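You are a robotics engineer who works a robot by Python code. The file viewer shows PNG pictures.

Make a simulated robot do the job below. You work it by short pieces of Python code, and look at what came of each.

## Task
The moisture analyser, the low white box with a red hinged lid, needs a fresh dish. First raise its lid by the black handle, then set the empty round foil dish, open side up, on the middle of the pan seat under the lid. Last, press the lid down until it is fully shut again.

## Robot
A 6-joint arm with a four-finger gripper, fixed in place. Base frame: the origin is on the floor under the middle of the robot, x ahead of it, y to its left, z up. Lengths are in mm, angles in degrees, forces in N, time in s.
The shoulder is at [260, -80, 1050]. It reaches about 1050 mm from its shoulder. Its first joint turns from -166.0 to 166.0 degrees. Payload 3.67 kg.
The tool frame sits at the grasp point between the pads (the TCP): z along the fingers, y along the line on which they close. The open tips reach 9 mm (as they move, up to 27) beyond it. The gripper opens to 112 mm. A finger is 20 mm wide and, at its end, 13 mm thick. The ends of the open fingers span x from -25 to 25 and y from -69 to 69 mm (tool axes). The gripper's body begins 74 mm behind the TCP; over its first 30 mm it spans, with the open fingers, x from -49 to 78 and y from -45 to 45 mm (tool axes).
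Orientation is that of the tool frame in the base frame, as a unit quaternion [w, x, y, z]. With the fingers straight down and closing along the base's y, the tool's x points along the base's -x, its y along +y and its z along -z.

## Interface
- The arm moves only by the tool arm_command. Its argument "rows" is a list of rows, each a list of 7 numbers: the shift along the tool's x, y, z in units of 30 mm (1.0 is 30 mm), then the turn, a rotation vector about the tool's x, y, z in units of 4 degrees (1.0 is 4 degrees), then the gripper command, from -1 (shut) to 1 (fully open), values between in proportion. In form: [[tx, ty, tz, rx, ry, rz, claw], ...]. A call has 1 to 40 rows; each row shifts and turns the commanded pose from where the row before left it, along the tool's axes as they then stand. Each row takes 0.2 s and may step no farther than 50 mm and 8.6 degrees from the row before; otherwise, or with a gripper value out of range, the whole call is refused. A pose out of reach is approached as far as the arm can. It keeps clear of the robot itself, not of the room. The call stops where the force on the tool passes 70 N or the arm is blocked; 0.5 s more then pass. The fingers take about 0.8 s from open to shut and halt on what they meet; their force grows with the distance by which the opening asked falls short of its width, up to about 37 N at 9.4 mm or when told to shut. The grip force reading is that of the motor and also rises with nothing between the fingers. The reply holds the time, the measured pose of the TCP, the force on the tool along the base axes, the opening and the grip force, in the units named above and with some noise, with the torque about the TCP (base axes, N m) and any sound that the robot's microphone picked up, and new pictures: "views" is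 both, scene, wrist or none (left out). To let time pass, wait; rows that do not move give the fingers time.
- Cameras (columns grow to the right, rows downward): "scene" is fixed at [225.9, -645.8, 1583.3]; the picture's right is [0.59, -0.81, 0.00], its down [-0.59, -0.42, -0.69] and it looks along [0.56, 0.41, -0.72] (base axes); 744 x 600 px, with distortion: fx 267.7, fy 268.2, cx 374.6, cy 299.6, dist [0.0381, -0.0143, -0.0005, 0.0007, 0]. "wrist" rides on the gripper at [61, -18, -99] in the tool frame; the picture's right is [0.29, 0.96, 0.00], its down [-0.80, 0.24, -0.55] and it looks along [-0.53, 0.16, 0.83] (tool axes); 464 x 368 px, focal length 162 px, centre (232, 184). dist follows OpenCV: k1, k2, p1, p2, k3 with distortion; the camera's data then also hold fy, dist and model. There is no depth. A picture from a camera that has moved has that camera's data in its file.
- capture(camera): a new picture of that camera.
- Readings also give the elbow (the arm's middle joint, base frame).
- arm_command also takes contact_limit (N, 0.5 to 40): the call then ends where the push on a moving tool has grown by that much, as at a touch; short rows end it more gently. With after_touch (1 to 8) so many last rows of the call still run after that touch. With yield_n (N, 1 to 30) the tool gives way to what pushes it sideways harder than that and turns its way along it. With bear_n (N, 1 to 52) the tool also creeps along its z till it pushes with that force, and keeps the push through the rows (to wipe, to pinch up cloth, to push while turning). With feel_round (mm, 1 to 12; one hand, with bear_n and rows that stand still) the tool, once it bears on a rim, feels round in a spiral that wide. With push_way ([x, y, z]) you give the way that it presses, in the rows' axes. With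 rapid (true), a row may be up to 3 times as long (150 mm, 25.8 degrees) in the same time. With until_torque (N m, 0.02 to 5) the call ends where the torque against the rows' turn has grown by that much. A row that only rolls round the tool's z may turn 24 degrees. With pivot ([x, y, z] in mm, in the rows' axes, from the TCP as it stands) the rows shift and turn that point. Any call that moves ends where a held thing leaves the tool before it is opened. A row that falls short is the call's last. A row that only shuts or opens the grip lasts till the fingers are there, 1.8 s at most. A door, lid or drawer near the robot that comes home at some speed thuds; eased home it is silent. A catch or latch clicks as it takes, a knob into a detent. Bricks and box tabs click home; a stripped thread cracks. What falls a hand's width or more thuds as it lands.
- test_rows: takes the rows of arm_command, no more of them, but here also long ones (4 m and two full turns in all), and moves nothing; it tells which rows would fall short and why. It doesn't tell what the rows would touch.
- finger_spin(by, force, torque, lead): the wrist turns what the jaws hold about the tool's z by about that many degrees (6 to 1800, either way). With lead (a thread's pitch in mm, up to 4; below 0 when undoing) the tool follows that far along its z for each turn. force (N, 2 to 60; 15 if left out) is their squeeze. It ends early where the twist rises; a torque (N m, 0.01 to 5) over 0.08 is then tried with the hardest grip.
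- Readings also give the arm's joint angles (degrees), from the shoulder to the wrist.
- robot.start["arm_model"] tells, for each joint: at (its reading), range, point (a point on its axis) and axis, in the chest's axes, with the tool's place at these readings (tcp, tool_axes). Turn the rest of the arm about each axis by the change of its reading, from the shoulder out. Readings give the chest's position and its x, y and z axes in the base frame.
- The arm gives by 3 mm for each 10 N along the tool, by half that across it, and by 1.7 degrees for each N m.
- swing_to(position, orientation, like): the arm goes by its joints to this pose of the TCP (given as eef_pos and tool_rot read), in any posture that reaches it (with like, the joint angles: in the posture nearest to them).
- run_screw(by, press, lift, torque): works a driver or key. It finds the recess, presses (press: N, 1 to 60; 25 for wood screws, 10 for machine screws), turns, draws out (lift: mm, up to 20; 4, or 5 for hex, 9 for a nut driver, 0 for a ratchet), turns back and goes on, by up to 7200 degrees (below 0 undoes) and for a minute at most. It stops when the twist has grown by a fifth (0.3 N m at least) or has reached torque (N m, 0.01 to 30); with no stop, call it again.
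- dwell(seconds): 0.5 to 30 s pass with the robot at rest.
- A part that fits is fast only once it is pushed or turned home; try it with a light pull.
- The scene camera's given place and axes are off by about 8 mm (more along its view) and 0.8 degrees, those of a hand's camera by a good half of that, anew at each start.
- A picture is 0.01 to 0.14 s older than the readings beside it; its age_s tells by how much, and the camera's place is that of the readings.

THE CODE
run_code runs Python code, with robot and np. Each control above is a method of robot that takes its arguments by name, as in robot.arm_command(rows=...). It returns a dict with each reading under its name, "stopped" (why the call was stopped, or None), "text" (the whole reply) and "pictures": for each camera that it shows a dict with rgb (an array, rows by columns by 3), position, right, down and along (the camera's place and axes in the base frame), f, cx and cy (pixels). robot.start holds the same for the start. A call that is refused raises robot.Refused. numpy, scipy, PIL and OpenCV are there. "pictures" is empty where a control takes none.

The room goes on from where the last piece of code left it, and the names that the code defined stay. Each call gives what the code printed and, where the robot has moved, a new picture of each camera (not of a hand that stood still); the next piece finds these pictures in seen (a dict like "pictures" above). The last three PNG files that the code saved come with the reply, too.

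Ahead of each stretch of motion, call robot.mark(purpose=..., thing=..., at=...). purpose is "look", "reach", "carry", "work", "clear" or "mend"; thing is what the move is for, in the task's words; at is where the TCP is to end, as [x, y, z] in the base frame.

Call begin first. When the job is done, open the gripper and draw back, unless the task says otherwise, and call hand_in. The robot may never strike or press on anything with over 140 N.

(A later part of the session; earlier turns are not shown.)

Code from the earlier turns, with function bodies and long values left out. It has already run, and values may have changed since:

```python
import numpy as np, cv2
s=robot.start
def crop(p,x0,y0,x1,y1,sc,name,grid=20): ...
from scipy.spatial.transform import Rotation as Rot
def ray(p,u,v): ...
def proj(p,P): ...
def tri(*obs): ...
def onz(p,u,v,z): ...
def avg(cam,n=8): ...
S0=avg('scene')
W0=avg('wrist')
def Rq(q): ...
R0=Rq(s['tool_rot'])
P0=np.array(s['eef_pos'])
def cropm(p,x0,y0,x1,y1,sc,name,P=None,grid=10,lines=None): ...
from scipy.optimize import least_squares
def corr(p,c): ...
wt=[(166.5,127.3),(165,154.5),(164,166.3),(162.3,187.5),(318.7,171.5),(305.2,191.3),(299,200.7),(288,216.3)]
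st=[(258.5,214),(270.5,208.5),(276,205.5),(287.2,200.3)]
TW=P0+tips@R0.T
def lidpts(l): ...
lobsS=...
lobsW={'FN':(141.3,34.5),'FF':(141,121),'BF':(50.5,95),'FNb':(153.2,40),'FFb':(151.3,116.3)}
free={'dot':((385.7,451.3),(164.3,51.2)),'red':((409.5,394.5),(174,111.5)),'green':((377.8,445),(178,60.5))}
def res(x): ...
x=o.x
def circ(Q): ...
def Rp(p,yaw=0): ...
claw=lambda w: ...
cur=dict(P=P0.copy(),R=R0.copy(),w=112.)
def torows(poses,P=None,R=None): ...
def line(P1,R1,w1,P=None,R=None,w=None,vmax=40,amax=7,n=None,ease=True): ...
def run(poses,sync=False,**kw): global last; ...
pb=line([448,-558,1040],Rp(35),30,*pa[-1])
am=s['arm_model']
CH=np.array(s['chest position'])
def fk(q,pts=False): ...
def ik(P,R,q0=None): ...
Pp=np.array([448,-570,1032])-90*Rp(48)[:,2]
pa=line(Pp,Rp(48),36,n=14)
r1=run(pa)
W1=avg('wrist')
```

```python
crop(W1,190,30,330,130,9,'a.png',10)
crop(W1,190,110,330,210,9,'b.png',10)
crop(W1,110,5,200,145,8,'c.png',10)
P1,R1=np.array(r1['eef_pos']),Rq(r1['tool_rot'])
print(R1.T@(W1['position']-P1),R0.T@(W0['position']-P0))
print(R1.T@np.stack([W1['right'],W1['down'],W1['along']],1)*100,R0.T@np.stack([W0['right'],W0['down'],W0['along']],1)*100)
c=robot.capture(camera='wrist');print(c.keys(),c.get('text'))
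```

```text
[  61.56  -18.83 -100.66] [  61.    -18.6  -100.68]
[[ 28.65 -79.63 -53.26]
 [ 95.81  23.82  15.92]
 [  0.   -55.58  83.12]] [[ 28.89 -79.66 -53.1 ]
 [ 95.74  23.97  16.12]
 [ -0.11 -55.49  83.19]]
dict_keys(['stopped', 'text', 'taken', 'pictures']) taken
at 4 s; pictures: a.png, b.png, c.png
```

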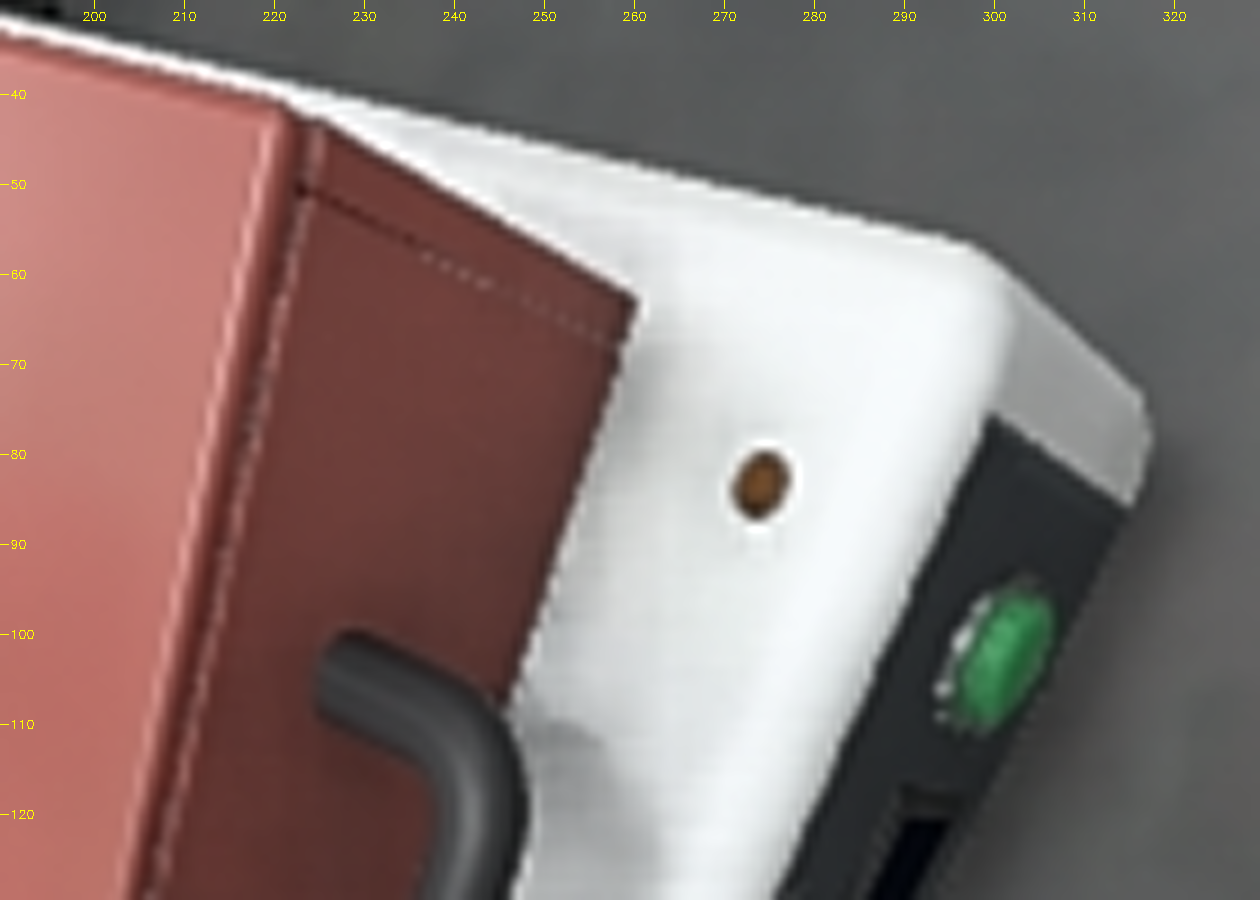

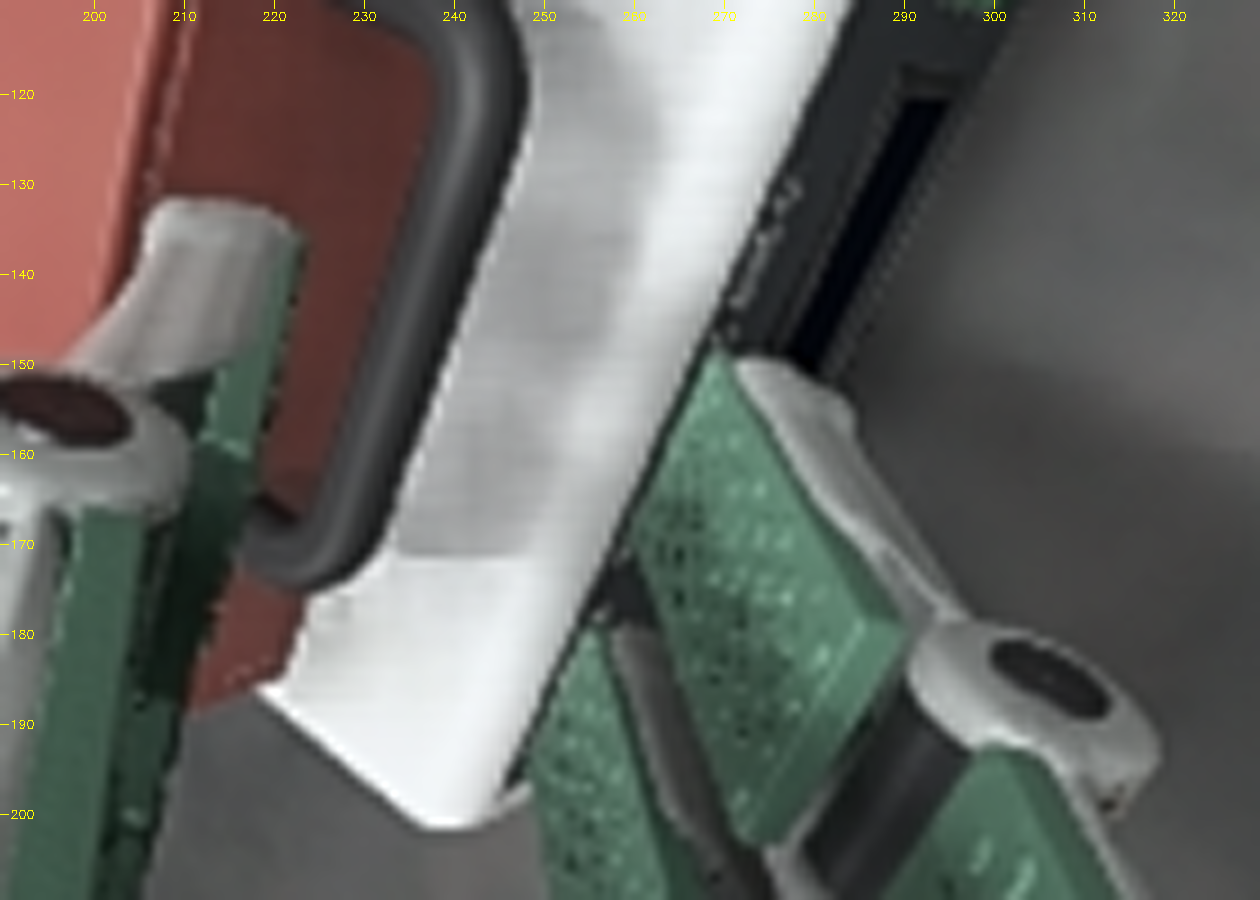

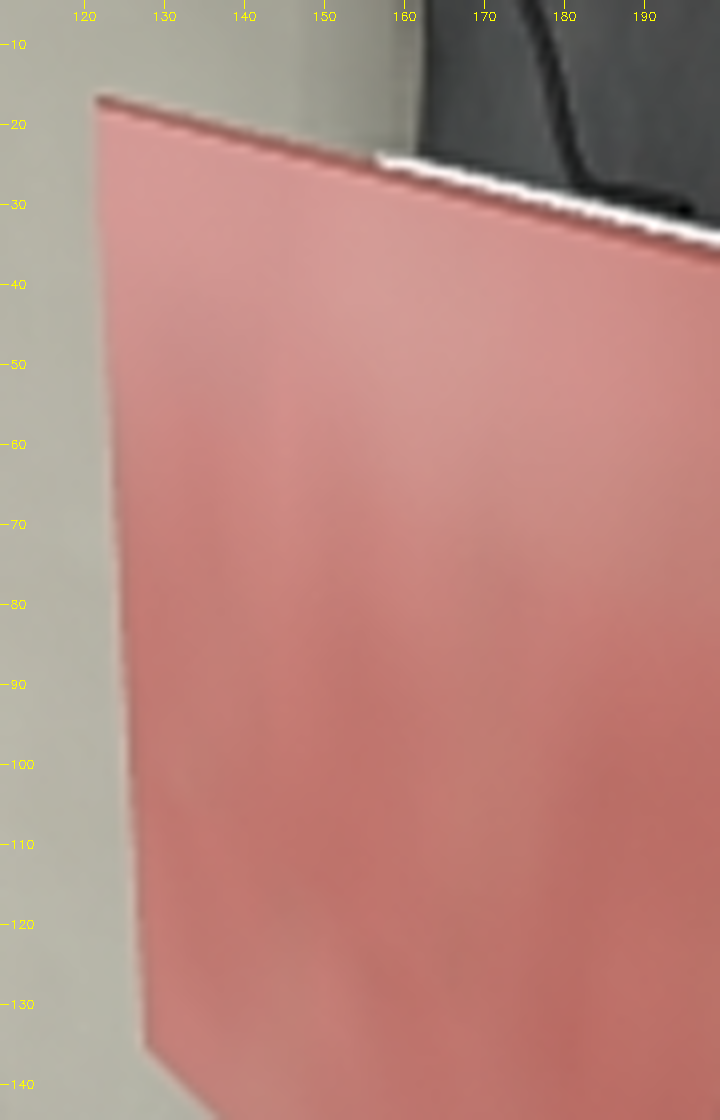

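```python
lobsW1={'FN':(220.5,40.5),'FNb':(260.3,62.5),'BN':(121.3,16.5),'BF':(127.7,135.3),'FFb':(221,184.7)}
free1={'dot':(274,83.4),'green':(300.3,103)}
def res(x):
    S=corr(S0,x[:6]);W=corr(W0,x[6:12]);Wb=corr(W1,x[6:12]);L=lidpts(x[12:19]);r=[x[:6]/[5,5,8,.5,.5,.5],x[6:12]/[3,3,4,.3,.3,.3]]
    r+=[(proj(W,TW)-wt).ravel()/1.0,(proj(S,TW[4:])-st).ravel()/1.0]
    for k,v in lobsS.items(): r.append((proj(S,L[k])[0]-v)/.5)
    for k,v in lobsW.items(): r.append((proj(W,L[k])[0]-v)/.5)
    for k,v in lobsW1.items(): r.append((proj(Wb,L[k])[0]-v)/.7)
    for i,(k,(a,b)) in enumerate(free.items()):
        X=x[19+3*i:22+3*i];r+=[(proj(S,X)[0]-a)/.7,(proj(W,X)[0]-b)/.7]
        if k in free1: r.append((proj(Wb,X)[0]-free1[k])/.7)
    return np.concatenate(r)
o=least_squares(res,x);x=o.x
print(x[:6],x[6:12],x[12:19],x[19:],o.cost,sep='\n');print(np.sqrt(np.diag(np.linalg.inv(o.jac.T@o.jac)))[:19]);print(o.fun)
cS,cW=x[:6],x[6:12];S=corr(S0,cS);W=corr(W0,cW);Wb=corr(W1,cW);LID=x[12:19]
print('leg',tri((W,146.3,63),(Wb,228.3,104.5)))
# bar: line along x
obs=[(S,401,419),(S,410,404),(W,158.3,75),(W,157.3,95),(Wb,241.2,130),(Wb,231.2,160)]
a=np.radians(LID[6]);ex=np.array([np.cos(a),np.sin(a),0])
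def rb(v):
    out=[]
    for p,u,w in obs:
        o_,d=ray(p,u,w);n=np.cross(d,ex);n/=np.linalg.norm(n);X=np.array([LID[0],*v]);out.append((X-o_)@n/np.linalg.norm(X-o_)*p['f'])
    return out
ob=least_squares(rb,[-570,1030]);print(ob.x,ob.fun)
BAR=np.array([LID[0],*ob.x])
for z in (890,900,910,920):
    print(z,circ(np.array([onz(S,u,v,z) for u,v in [(305,472),(296,528.3),(277.5,505),(323.7,497)]])),circ(np.array([onz(W,u,v,z) for u,v in [(221,21.7),(203.8,2),(238,2),(209,15),(233,15)]])))
# finger tips in tool frame at this opening
def ontool(p,P,R,u,v,ax,val):
    o_,d=ray(p,u,v);o_=R.T@(o_-P);d=R.T@d;return o_+d*(val-o_[ax])/d[ax]
for uv in [(223,135.5),(269.3,148.3),(206,132),(290,179.5),(306,185),(196,155)]: print(ontool(Wb,P1,R1,*uv,0,25))
```

```text
[ 1.76 -1.42  7.    0.91  0.21 -0.31]
[-4.14 -4.38  0.28 -0.   -0.16 -0.16]
[ 450.48 -596.2  1064.13  176.91  207.7    64.61   -0.12]
[ 376.08 -570.7   996.79  516.09 -543.94  964.79  385.3  -546.08  959.68]
11.491246171229667
[2.18 2.4  1.72 0.26 0.25 0.11 0.42 0.38 0.55 0.12 0.13 0.12 0.7  1.12
 1.   0.96 1.11 1.02 0.17]
[ 0.35 -0.28  0.88  1.81  0.43 -0.62 -1.38 -1.46  0.07 -0.   -0.53 -0.53
  0.57 -0.59 -0.08 -0.05 -0.01  0.18  0.05  0.1   0.09 -0.43 -0.45  0.24
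 -0.45 -0.11 -0.53  0.44 -0.1  -0.22 -0.12 -0.26  0.09  0.09 -0.19  0.22
 -0.48  0.21 -0.41  0.71  0.64  0.44  0.44  0.41  0.03 -0.19 -0.5  -1.29
 -1.53 -0.8   0.14  0.77  0.34 -0.07  0.54  0.14  0.2   0.02  0.74  0.3
 -0.41  0.19 -0.27 -0.55  0.18  0.19 -0.26  0.23  0.42 -0.12  0.2   0.48
  0.1  -0.38 -0.27  0.18 -0.27  0.33  0.5  -0.15  0.55  0.61 -0.   -0.54]
leg (array([ 410.49, -597.74, 1032.38]), [0.6, 0.6])
[-567.42 1035.25] [-0.1   0.34 -0.41 -0.5   0.17  0.08]
890 (array([ 227.45, -463.96]), np.float64(46.45165051003392)) (array([ 222.35, -475.26]), np.float64(45.5203040882584))
900 (array([ 227.51, -466.57]), np.float64(45.77767126208765)) (array([ 224.86, -473.98]), np.float64(44.78089965052402))
910 (array([ 227.57, -469.17]), np.float64(45.10369201414023)) (array([ 227.36, -472.71]), np.float64(44.04149521278314))
920 (array([ 227.63, -471.78]), np.float64(44.42971276619225)) (array([ 229.87, -471.43]), np.float64(43.302090775050864))
[ 25.   -19.92  26.24]
[25.   19.26 28.75]
[ 25.   -32.72  22.65]
[ 25.    22.98 -17.58]
[ 25.    32.93 -19.07]
[ 25.   -32.28 -18.81]
at 4 s; pictures: none, as the robot has not moved
```

```python
BAR=np.array([450.5,-567.5,1034.5])
cur['P']=P1.copy()
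Pg=BAR-16*Rp(42)[:,2]
pa=line(Pg,Rp(42),24,n=7)
pa=[(p,r,24) for p,r,w in pa]
print(robot.test_rows(rows=torows(pa))['text'])
robot.mark(purpose='reach',thing='black handle of the lid',at=[float(v) for v in Pg])
r2=run(pa+[(Pg,Rp(42),24),(Pg,Rp(42),3)])
W2=avg('wrist',4);S2=avg('scene',4)
crop(W2,140,60,340,240,6,'a.png',10)
crop(S2,340,340,480,480,7,'b.png',10)
```

```text
every row is in reach
time_s: 6.5
eef_pos: [449.5, -555.8, 1045.0]
tool_rot: [-0.002, -0.003, 0.914, -0.405]
ft_force: [-0.3, -1.3, 3.2]
mean force: [0.1, -0.68, 0.47]
moment: [0.0, 0.25, 0.16]
width: 11.8
grip_force: 34.0
joint angles: [63.7, 3.6, 0.0, 144.0, -121.5, 22.6, 51.5]
elbow: [291.5, -140.6, 1472.0]
joints allow a turn about the tool's z of: [120.0, -220.0]
chest position: [260.8, -1.1, 1049.2]
chest axes: [[1.0, 0.0, -0.0011], [0.0, 1.0, 0.0012], [0.0011, -0.0012, 1.0]]
err [-1.   -0.19 -0.21] [0.2  0.35 0.22]
at 7 s; pictures: scene, wrist, a.png, b.png
```

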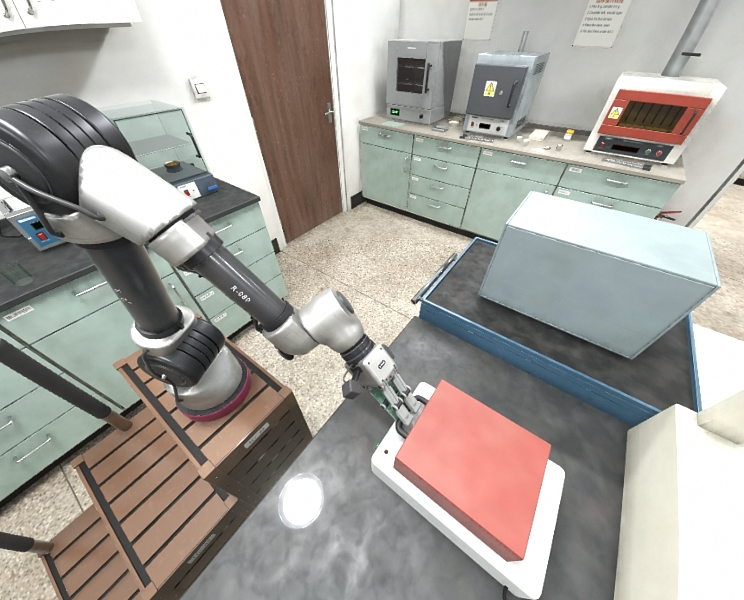

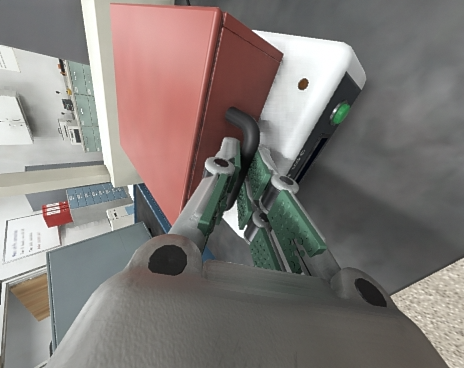

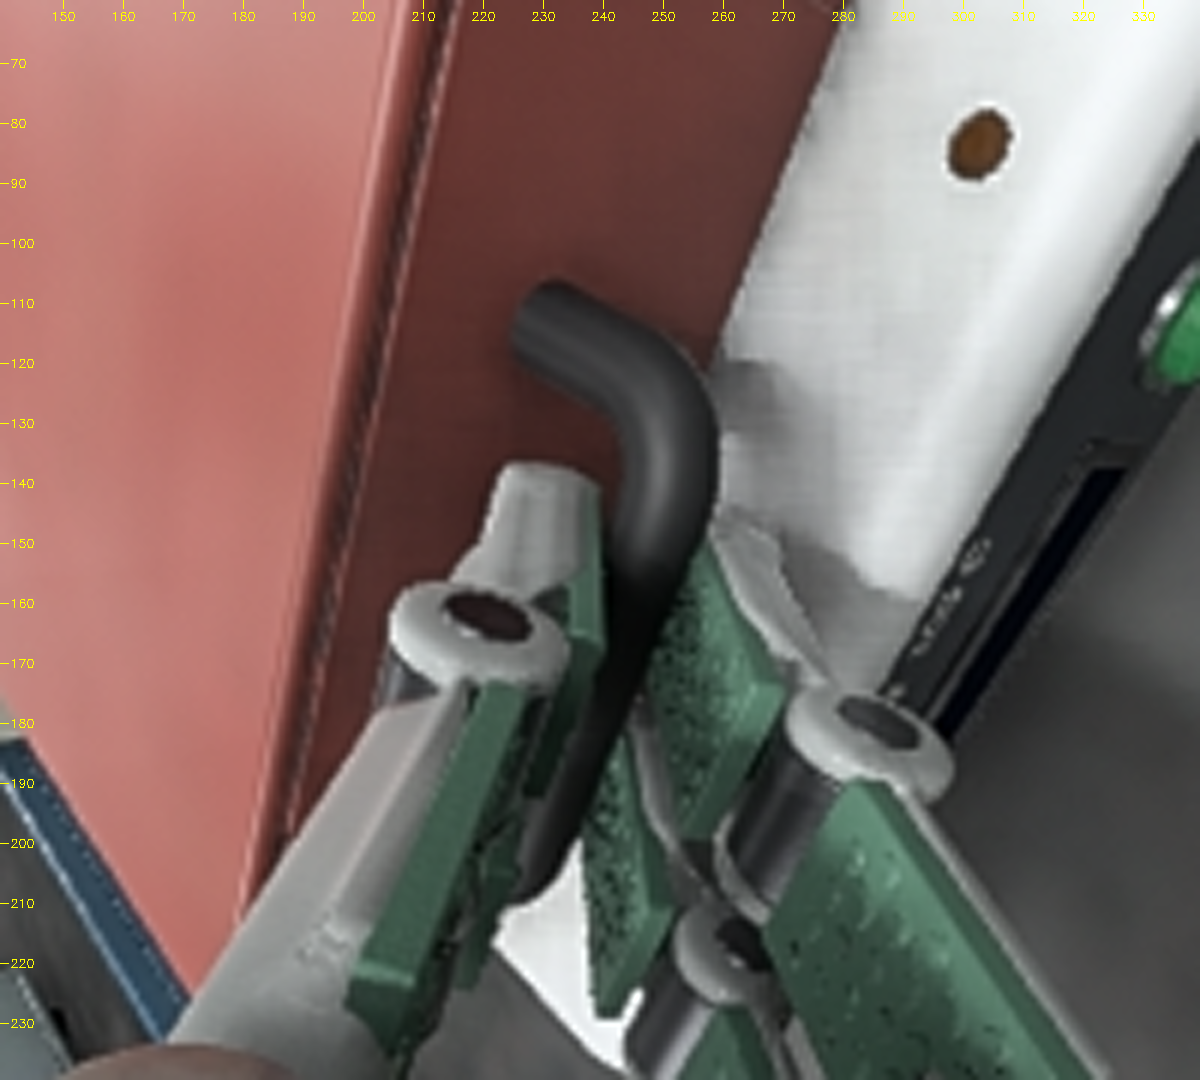

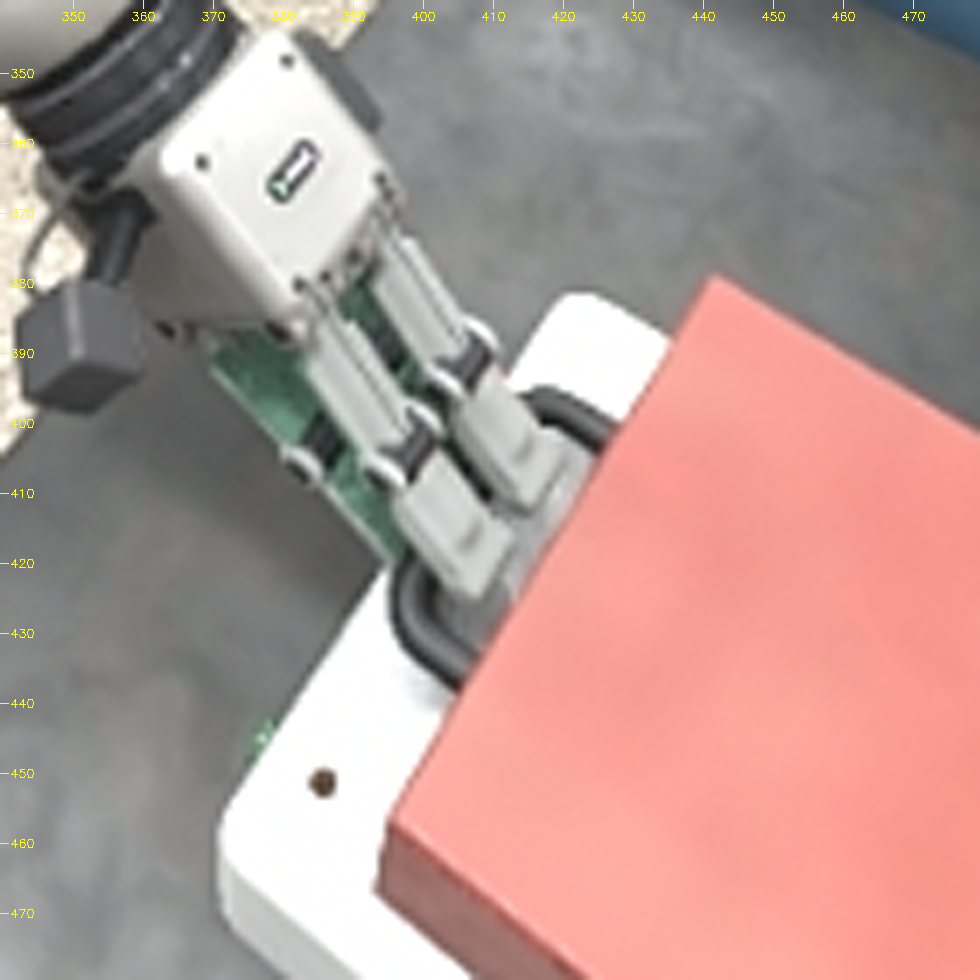

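```python
H=np.array([450.5,-804,1002.])
def Rx(a): return Rot.from_euler('x',a,degrees=True).as_matrix()
def barat(a,H): return H+Rx(a)@(BAR-H)
pit=lambda a: 42+a*0.42
def arcpose(a,H,w=3):
    R=Rp(pit(a));return (barat(a,H)-16*R[:,2],R,w)
pa=[arcpose(a,H) for a in np.linspace(0,18,9)[1:]]
robot.mark(purpose='work',thing='lid, raised by the black handle',at=[float(v) for v in pa[-1][0]])
r3=run(pa,contact_limit=25)
W3=avg('wrist',4);S3=avg('scene',6)
crop(S3,350,330,600,600,4,'a.png',10)
crop(W3,80,0,400,260,4,'b.png',10)
```

```text
time_s: 10.0
eef_pos: [450.2, -578.7, 1116.8]
tool_rot: [0.001, -0.006, 0.94, -0.341]
ft_force: [-0.7, 4.3, -2.2]
moment: [0.32, 0.11, 0.3]
width: 11.7
grip_force: 33.6
joint angles: [56.2, 0.4, 0.0, 130.8, -57.7, 24.6, -8.2]
elbow: [285.2, -116.4, 1474.4]
joints allow a turn about the tool's z of: [180.0, -160.0]
chest position: [260.9, -0.7, 1049.2]
chest axes: [[1.0, 0.0, -0.0012], [0.0, 1.0, 0.0009], [0.0012, -0.0009, 1.0]]
err [-0.3   0.04 -1.37] [0.56 0.13 0.68]
at 10 s; pictures: scene, wrist, a.png, b.png
```

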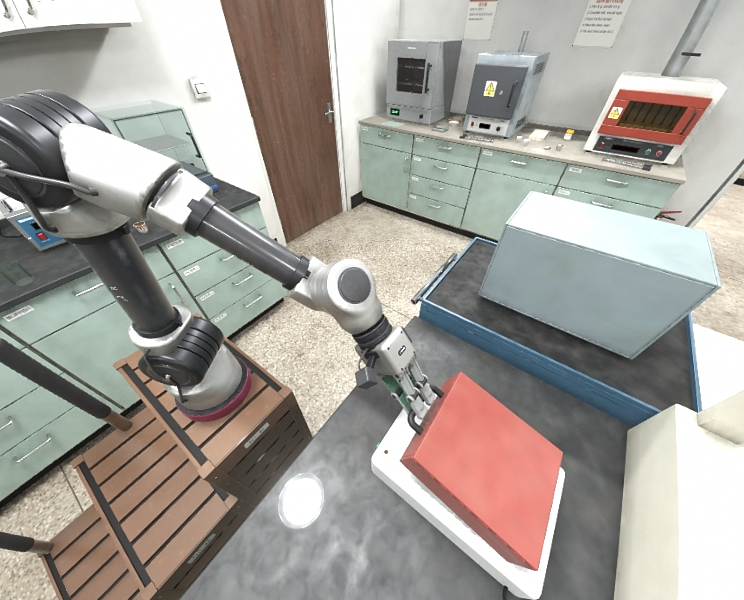

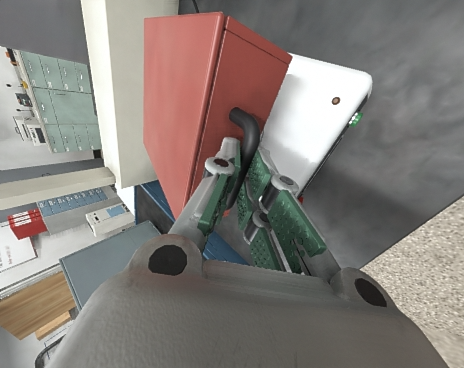

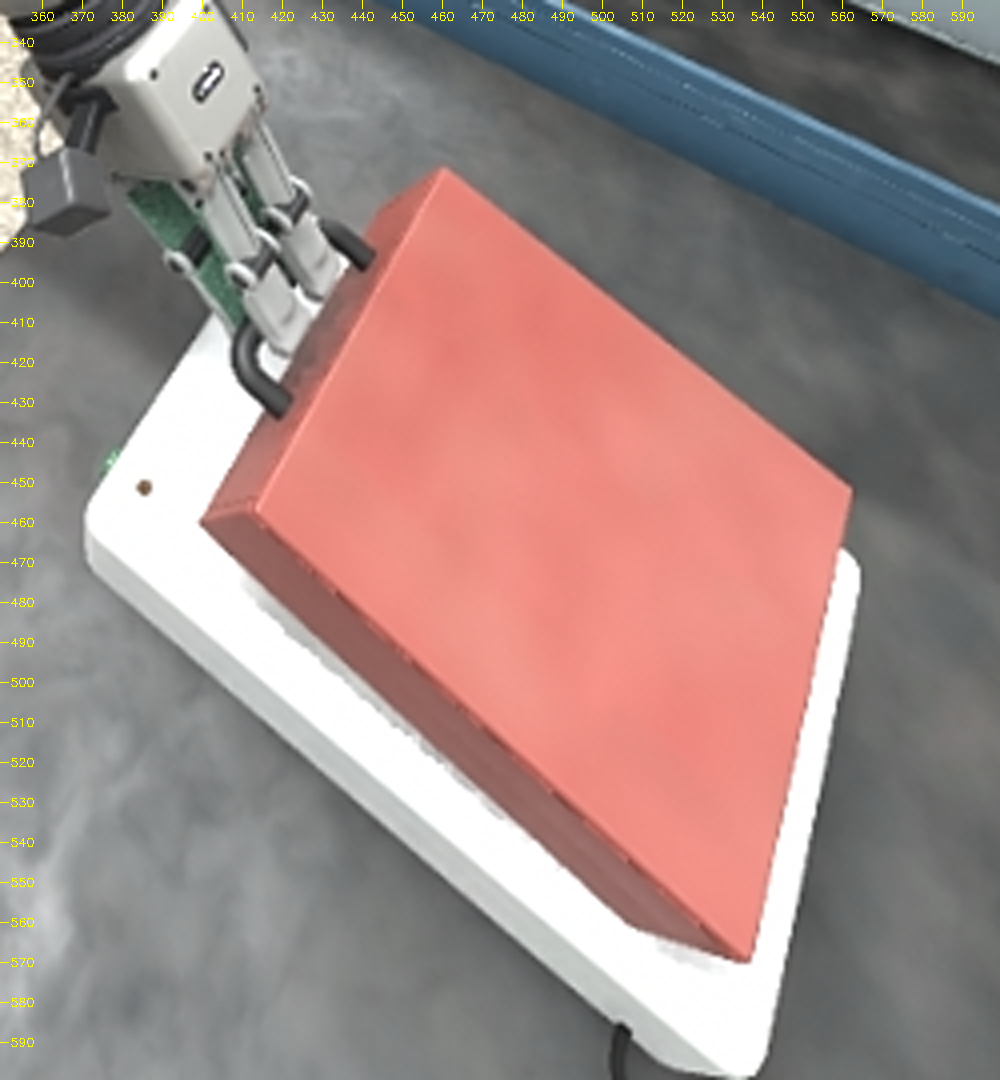

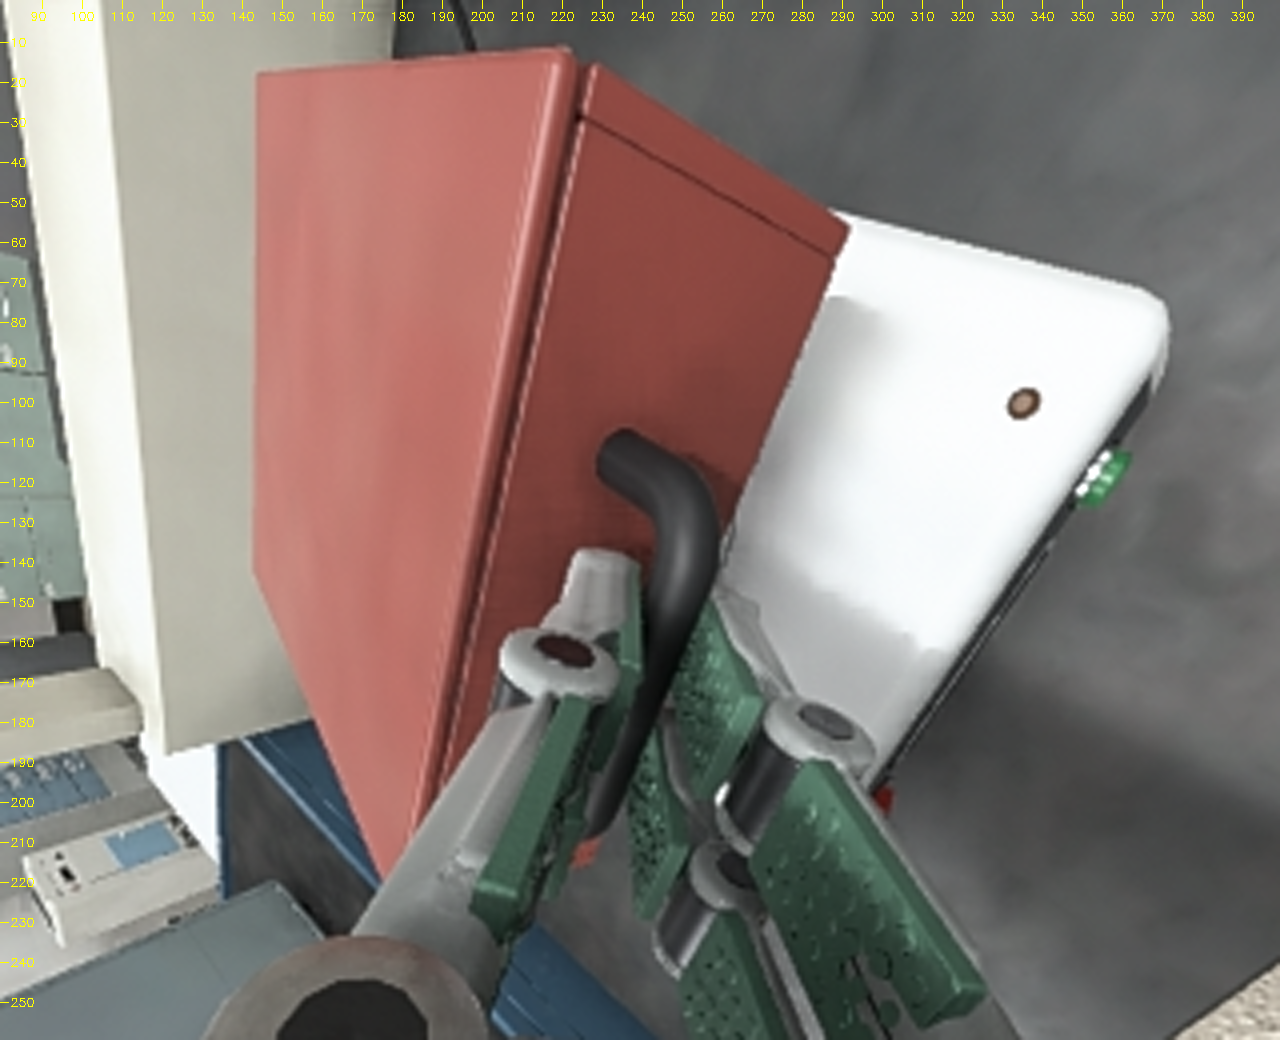

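```python
L=lidpts(LID)
oS={'FN':(413.5,457.3),'FF':(460.5,371.3),'BF':(562.3,451.8),'BN':(537,570),'FNb':(399,460),'BNb':(507,561)}
oW={'FN':(221,11),'FNb':(292,56.5),'BN':(143.5,17.5),'BF':(142.5,141.5)}
def rh(v):
    Hh=np.array([0,v[0],v[1]]);r=[]
    for p,ob_ in ((S,oS),(corr(W3,cW),oW)):
        for k,uv in ob_.items(): r.append(proj(p,Hh+Rx(v[2])@(L[k]-Hh))[0]-uv)
    return np.concatenate(r)
oh=least_squares(rh,[-804,1002,18]);print(oh.x,oh.fun)
Wc=corr(W3,cW)
print('cream top corner',tri((S,676,404),(Wb,113,178.5),(Wc,120.5,188)))
print('cream low corner',tri((S,627.5,430),(Wb,155.5,173),(W,53,142.5)))
print('dot',tri((S,385.7,451.3),(Wb,274,83.4),(Wc,335.3,100.2),(corr(W2,cW),302.6,83.5)))
q=last['joint angles']
for a in (30,50,70,90,100,110):
    p,R,_=arcpose(a,H);q=ik(p,R,q);print(a,p,q)
```

```text
[-808.95  996.49   16.42] [-0.66  0.33 -0.22  0.78  0.29  0.9   0.24  0.77  0.63  0.99  0.26 -0.29
  0.96 -1.61  0.61 -1.54  0.51 -1.27  0.94  1.17]
cream top corner (array([ 774.43, -991.96, 1048.75]), [1.2, 1.5, 0.5])
cream low corner (array([ 779.69, -991.42,  903.34]), [2.1, 5.2, 3.2])
dot (array([ 376.21, -571.05,  996.23]), [0.9, 0.1, 1.4, 0.6])
30 [ 450.5  -606.17 1161.44] [ 56.31   3.34   0.   116.35 -34.37  34.75 -32.16]
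50 [ 450.5  -669.61 1218.32] [ 61.03  13.16  -0.    89.59 -15.74  54.35 -54.43]
70 [ 450.5  -748.55 1250.52] [ 65.84  30.4   -0.    55.18  -7.72  77.54 -65.3 ]
90 [ 450.5  -833.67 1254.25] [ 69.16  53.49  -0.    12.26  -4.45  99.96 -70.58]
100 [ 450.5  -875.4  1245.18] [ 70.31  55.34  -0.    12.09  -3.45  97.61 -71.32]
110 [ 450.5  -914.93 1229.11] [ 71.31  57.43  -0.    11.92  -2.49  95.41 -71.93]
at 10 s; pictures: none, as the robot has not moved
```

```python
H=np.array([450.5,-807,999.])
pit=lambda a: np.interp(a,[0,18,58,110],[42,49.5,54,48])
t=np.arange(1,13)/12;t=3*t*t-2*t**3
pa=[arcpose(a,H) for a in 17.8+t*(58-17.8)]
print(robot.test_rows(rows=torows(pa+[arcpose(a,H) for a in range(62,111,4)]))['text'])
robot.mark(purpose='work',thing='lid, raised by the black handle',at=[float(v) for v in pa[-1][0]])
r4=run(pa)
W4=avg('wrist',4);S4=avg('scene',6)
crop(S4,350,330,650,600,4,'a.png',10)
crop(W4,120,0,464,280,4,'b.png',10)
```

```text
every row is in reach
time_s: 12.6
eef_pos: [448.9, -697.9, 1233.9]
tool_rot: [0.001, 0.0, 0.953, -0.304]
ft_force: [0.5, 4.4, 1.4]
moment: [0.24, -0.01, -0.13]
width: 11.7
grip_force: 33.9
joint angles: [61.5, 12.4, 0.0, 91.5, -22.3, 46.1, -50.3]
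elbow: [321.8, -195.3, 1454.5]
joints allow a turn about the tool's z of: [220.0, -120.0]
chest position: [260.9, -1.1, 1049.2]
chest axes: [[1.0, 0.0, -0.0012], [0.0, 1.0, 0.0013], [0.0012, -0.0013, 1.0]]
err [-1.6   2.89  0.04] [ 0.62 -0.11  0.04]
at 13 s; pictures: scene, wrist, a.png, b.png
```

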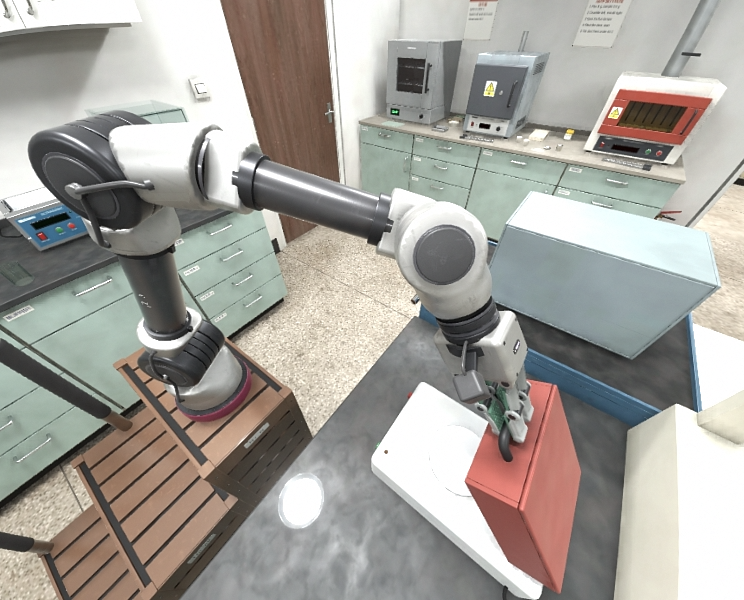

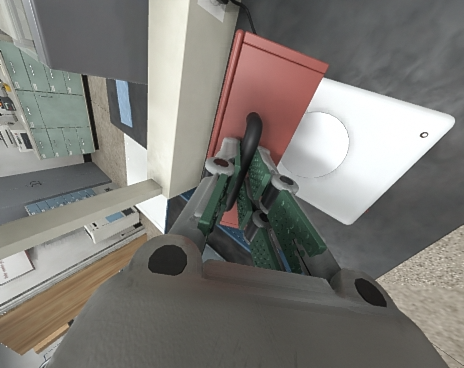

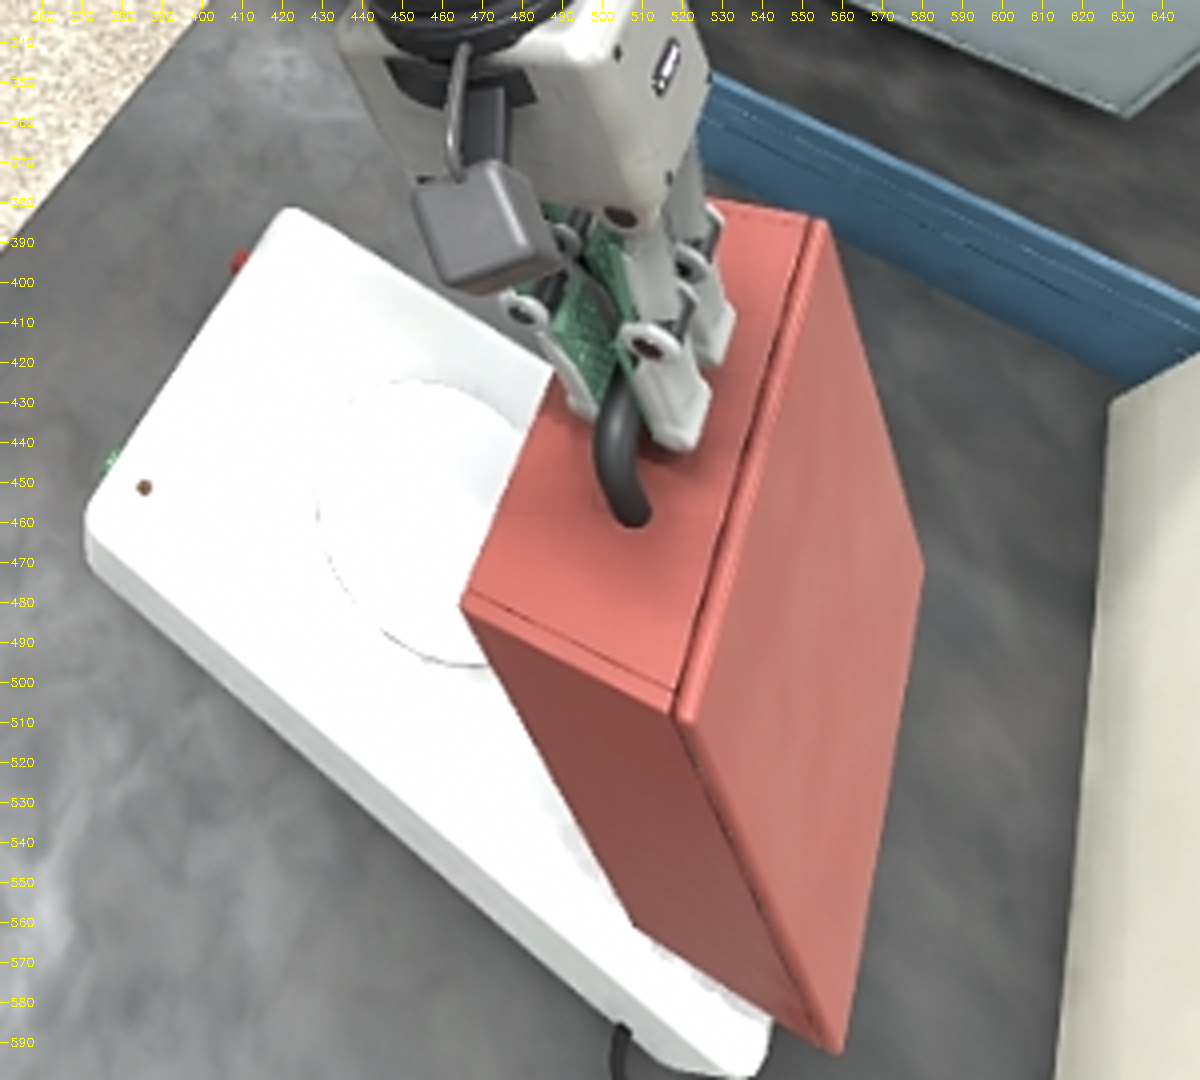

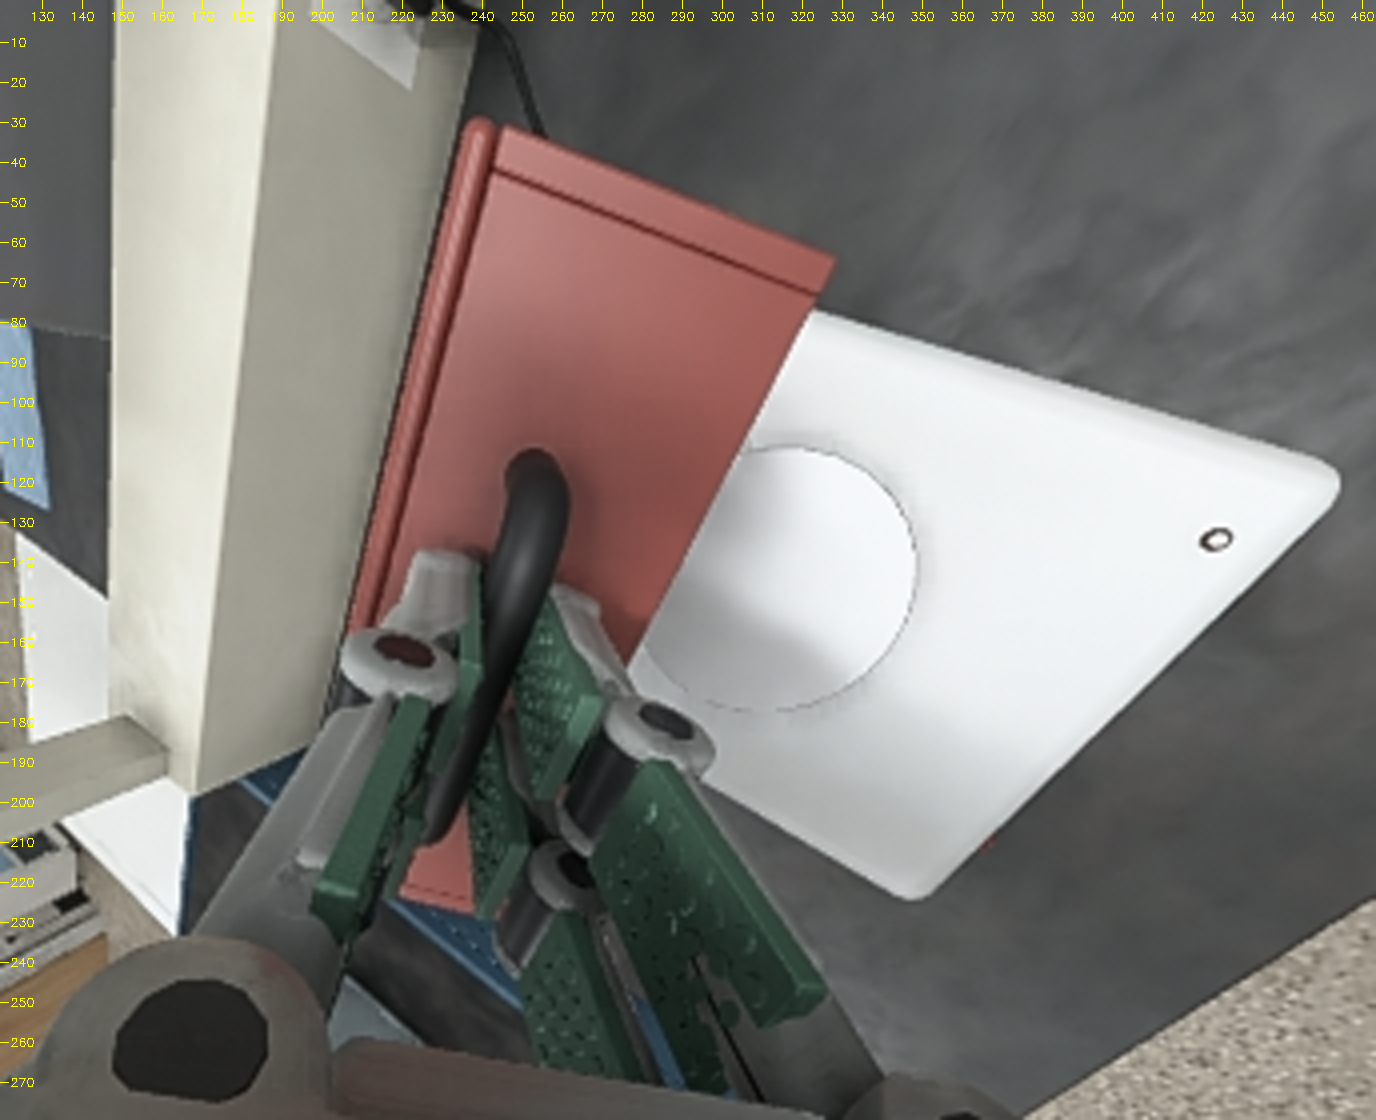

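```python
oS={'FN':(523.3,511.5),'FF':(555.7,384.5),'BF':(580.3,472),'BN':(560,593),'FNb':(464.5,480.5),'BNb':(507.7,560.7)}
def rh(v):
    Hh=np.array([0,v[0],v[1]]);return np.concatenate([proj(S,Hh+Rx(v[2])@(L[k]-Hh))[0]-uv for k,uv in oS.items()])
oh=least_squares(rh,[-804,1002,58]);print(oh.x,oh.fun)
pa=[arcpose(a,H) for a in np.linspace(58,100,22)[1:]]
robot.mark(purpose='work',thing='lid, raised by the black handle',at=[float(v) for v in pa[-1][0]])
r5=run(pa,contact_limit=8)
W5=avg('wrist',6);S5=avg('scene',6)
crop(S5,350,330,700,600,4,'a.png',10)
crop(W5,120,0,464,280,4,'b.png',10)
```

```text
[-810.65 1001.     56.95] [-0.75 -1.22  0.46  0.45 -0.33 -1.2  -1.05  0.08  1.28  0.85  1.31  0.39]
time_s: 20.0
eef_pos: [450.3, -858.4, 1245.6]
tool_rot: [0.0, 0.006, 0.939, -0.343]
ft_force: [0.1, 0.8, 0.2]
moment: [0.11, -0.15, -0.12]
width: 11.7
grip_force: 32.8
joint angles: [67.3, 34.0, 0.0, 57.7, -18.8, 51.9, -59.8]
elbow: [365.2, -328.6, 1378.0]
joints allow a turn about the tool's z of: [230.0, -110.0]
chest position: [261.8, -2.4, 1048.7]
chest axes: [[1.0, -0.0002, -0.0012], [0.0002, 1.0, 0.002], [0.0012, -0.002, 1.0]]
stopped in row 21: the force on the tool changed by as much as was asked; the commanded pose now lies on the row's line, as far along as the tool got
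err [-0.2  14.68  4.8 ] [ 0.71 -0.24 -0.64]
at 20 s; pictures: scene, wrist, a.png, b.png
```

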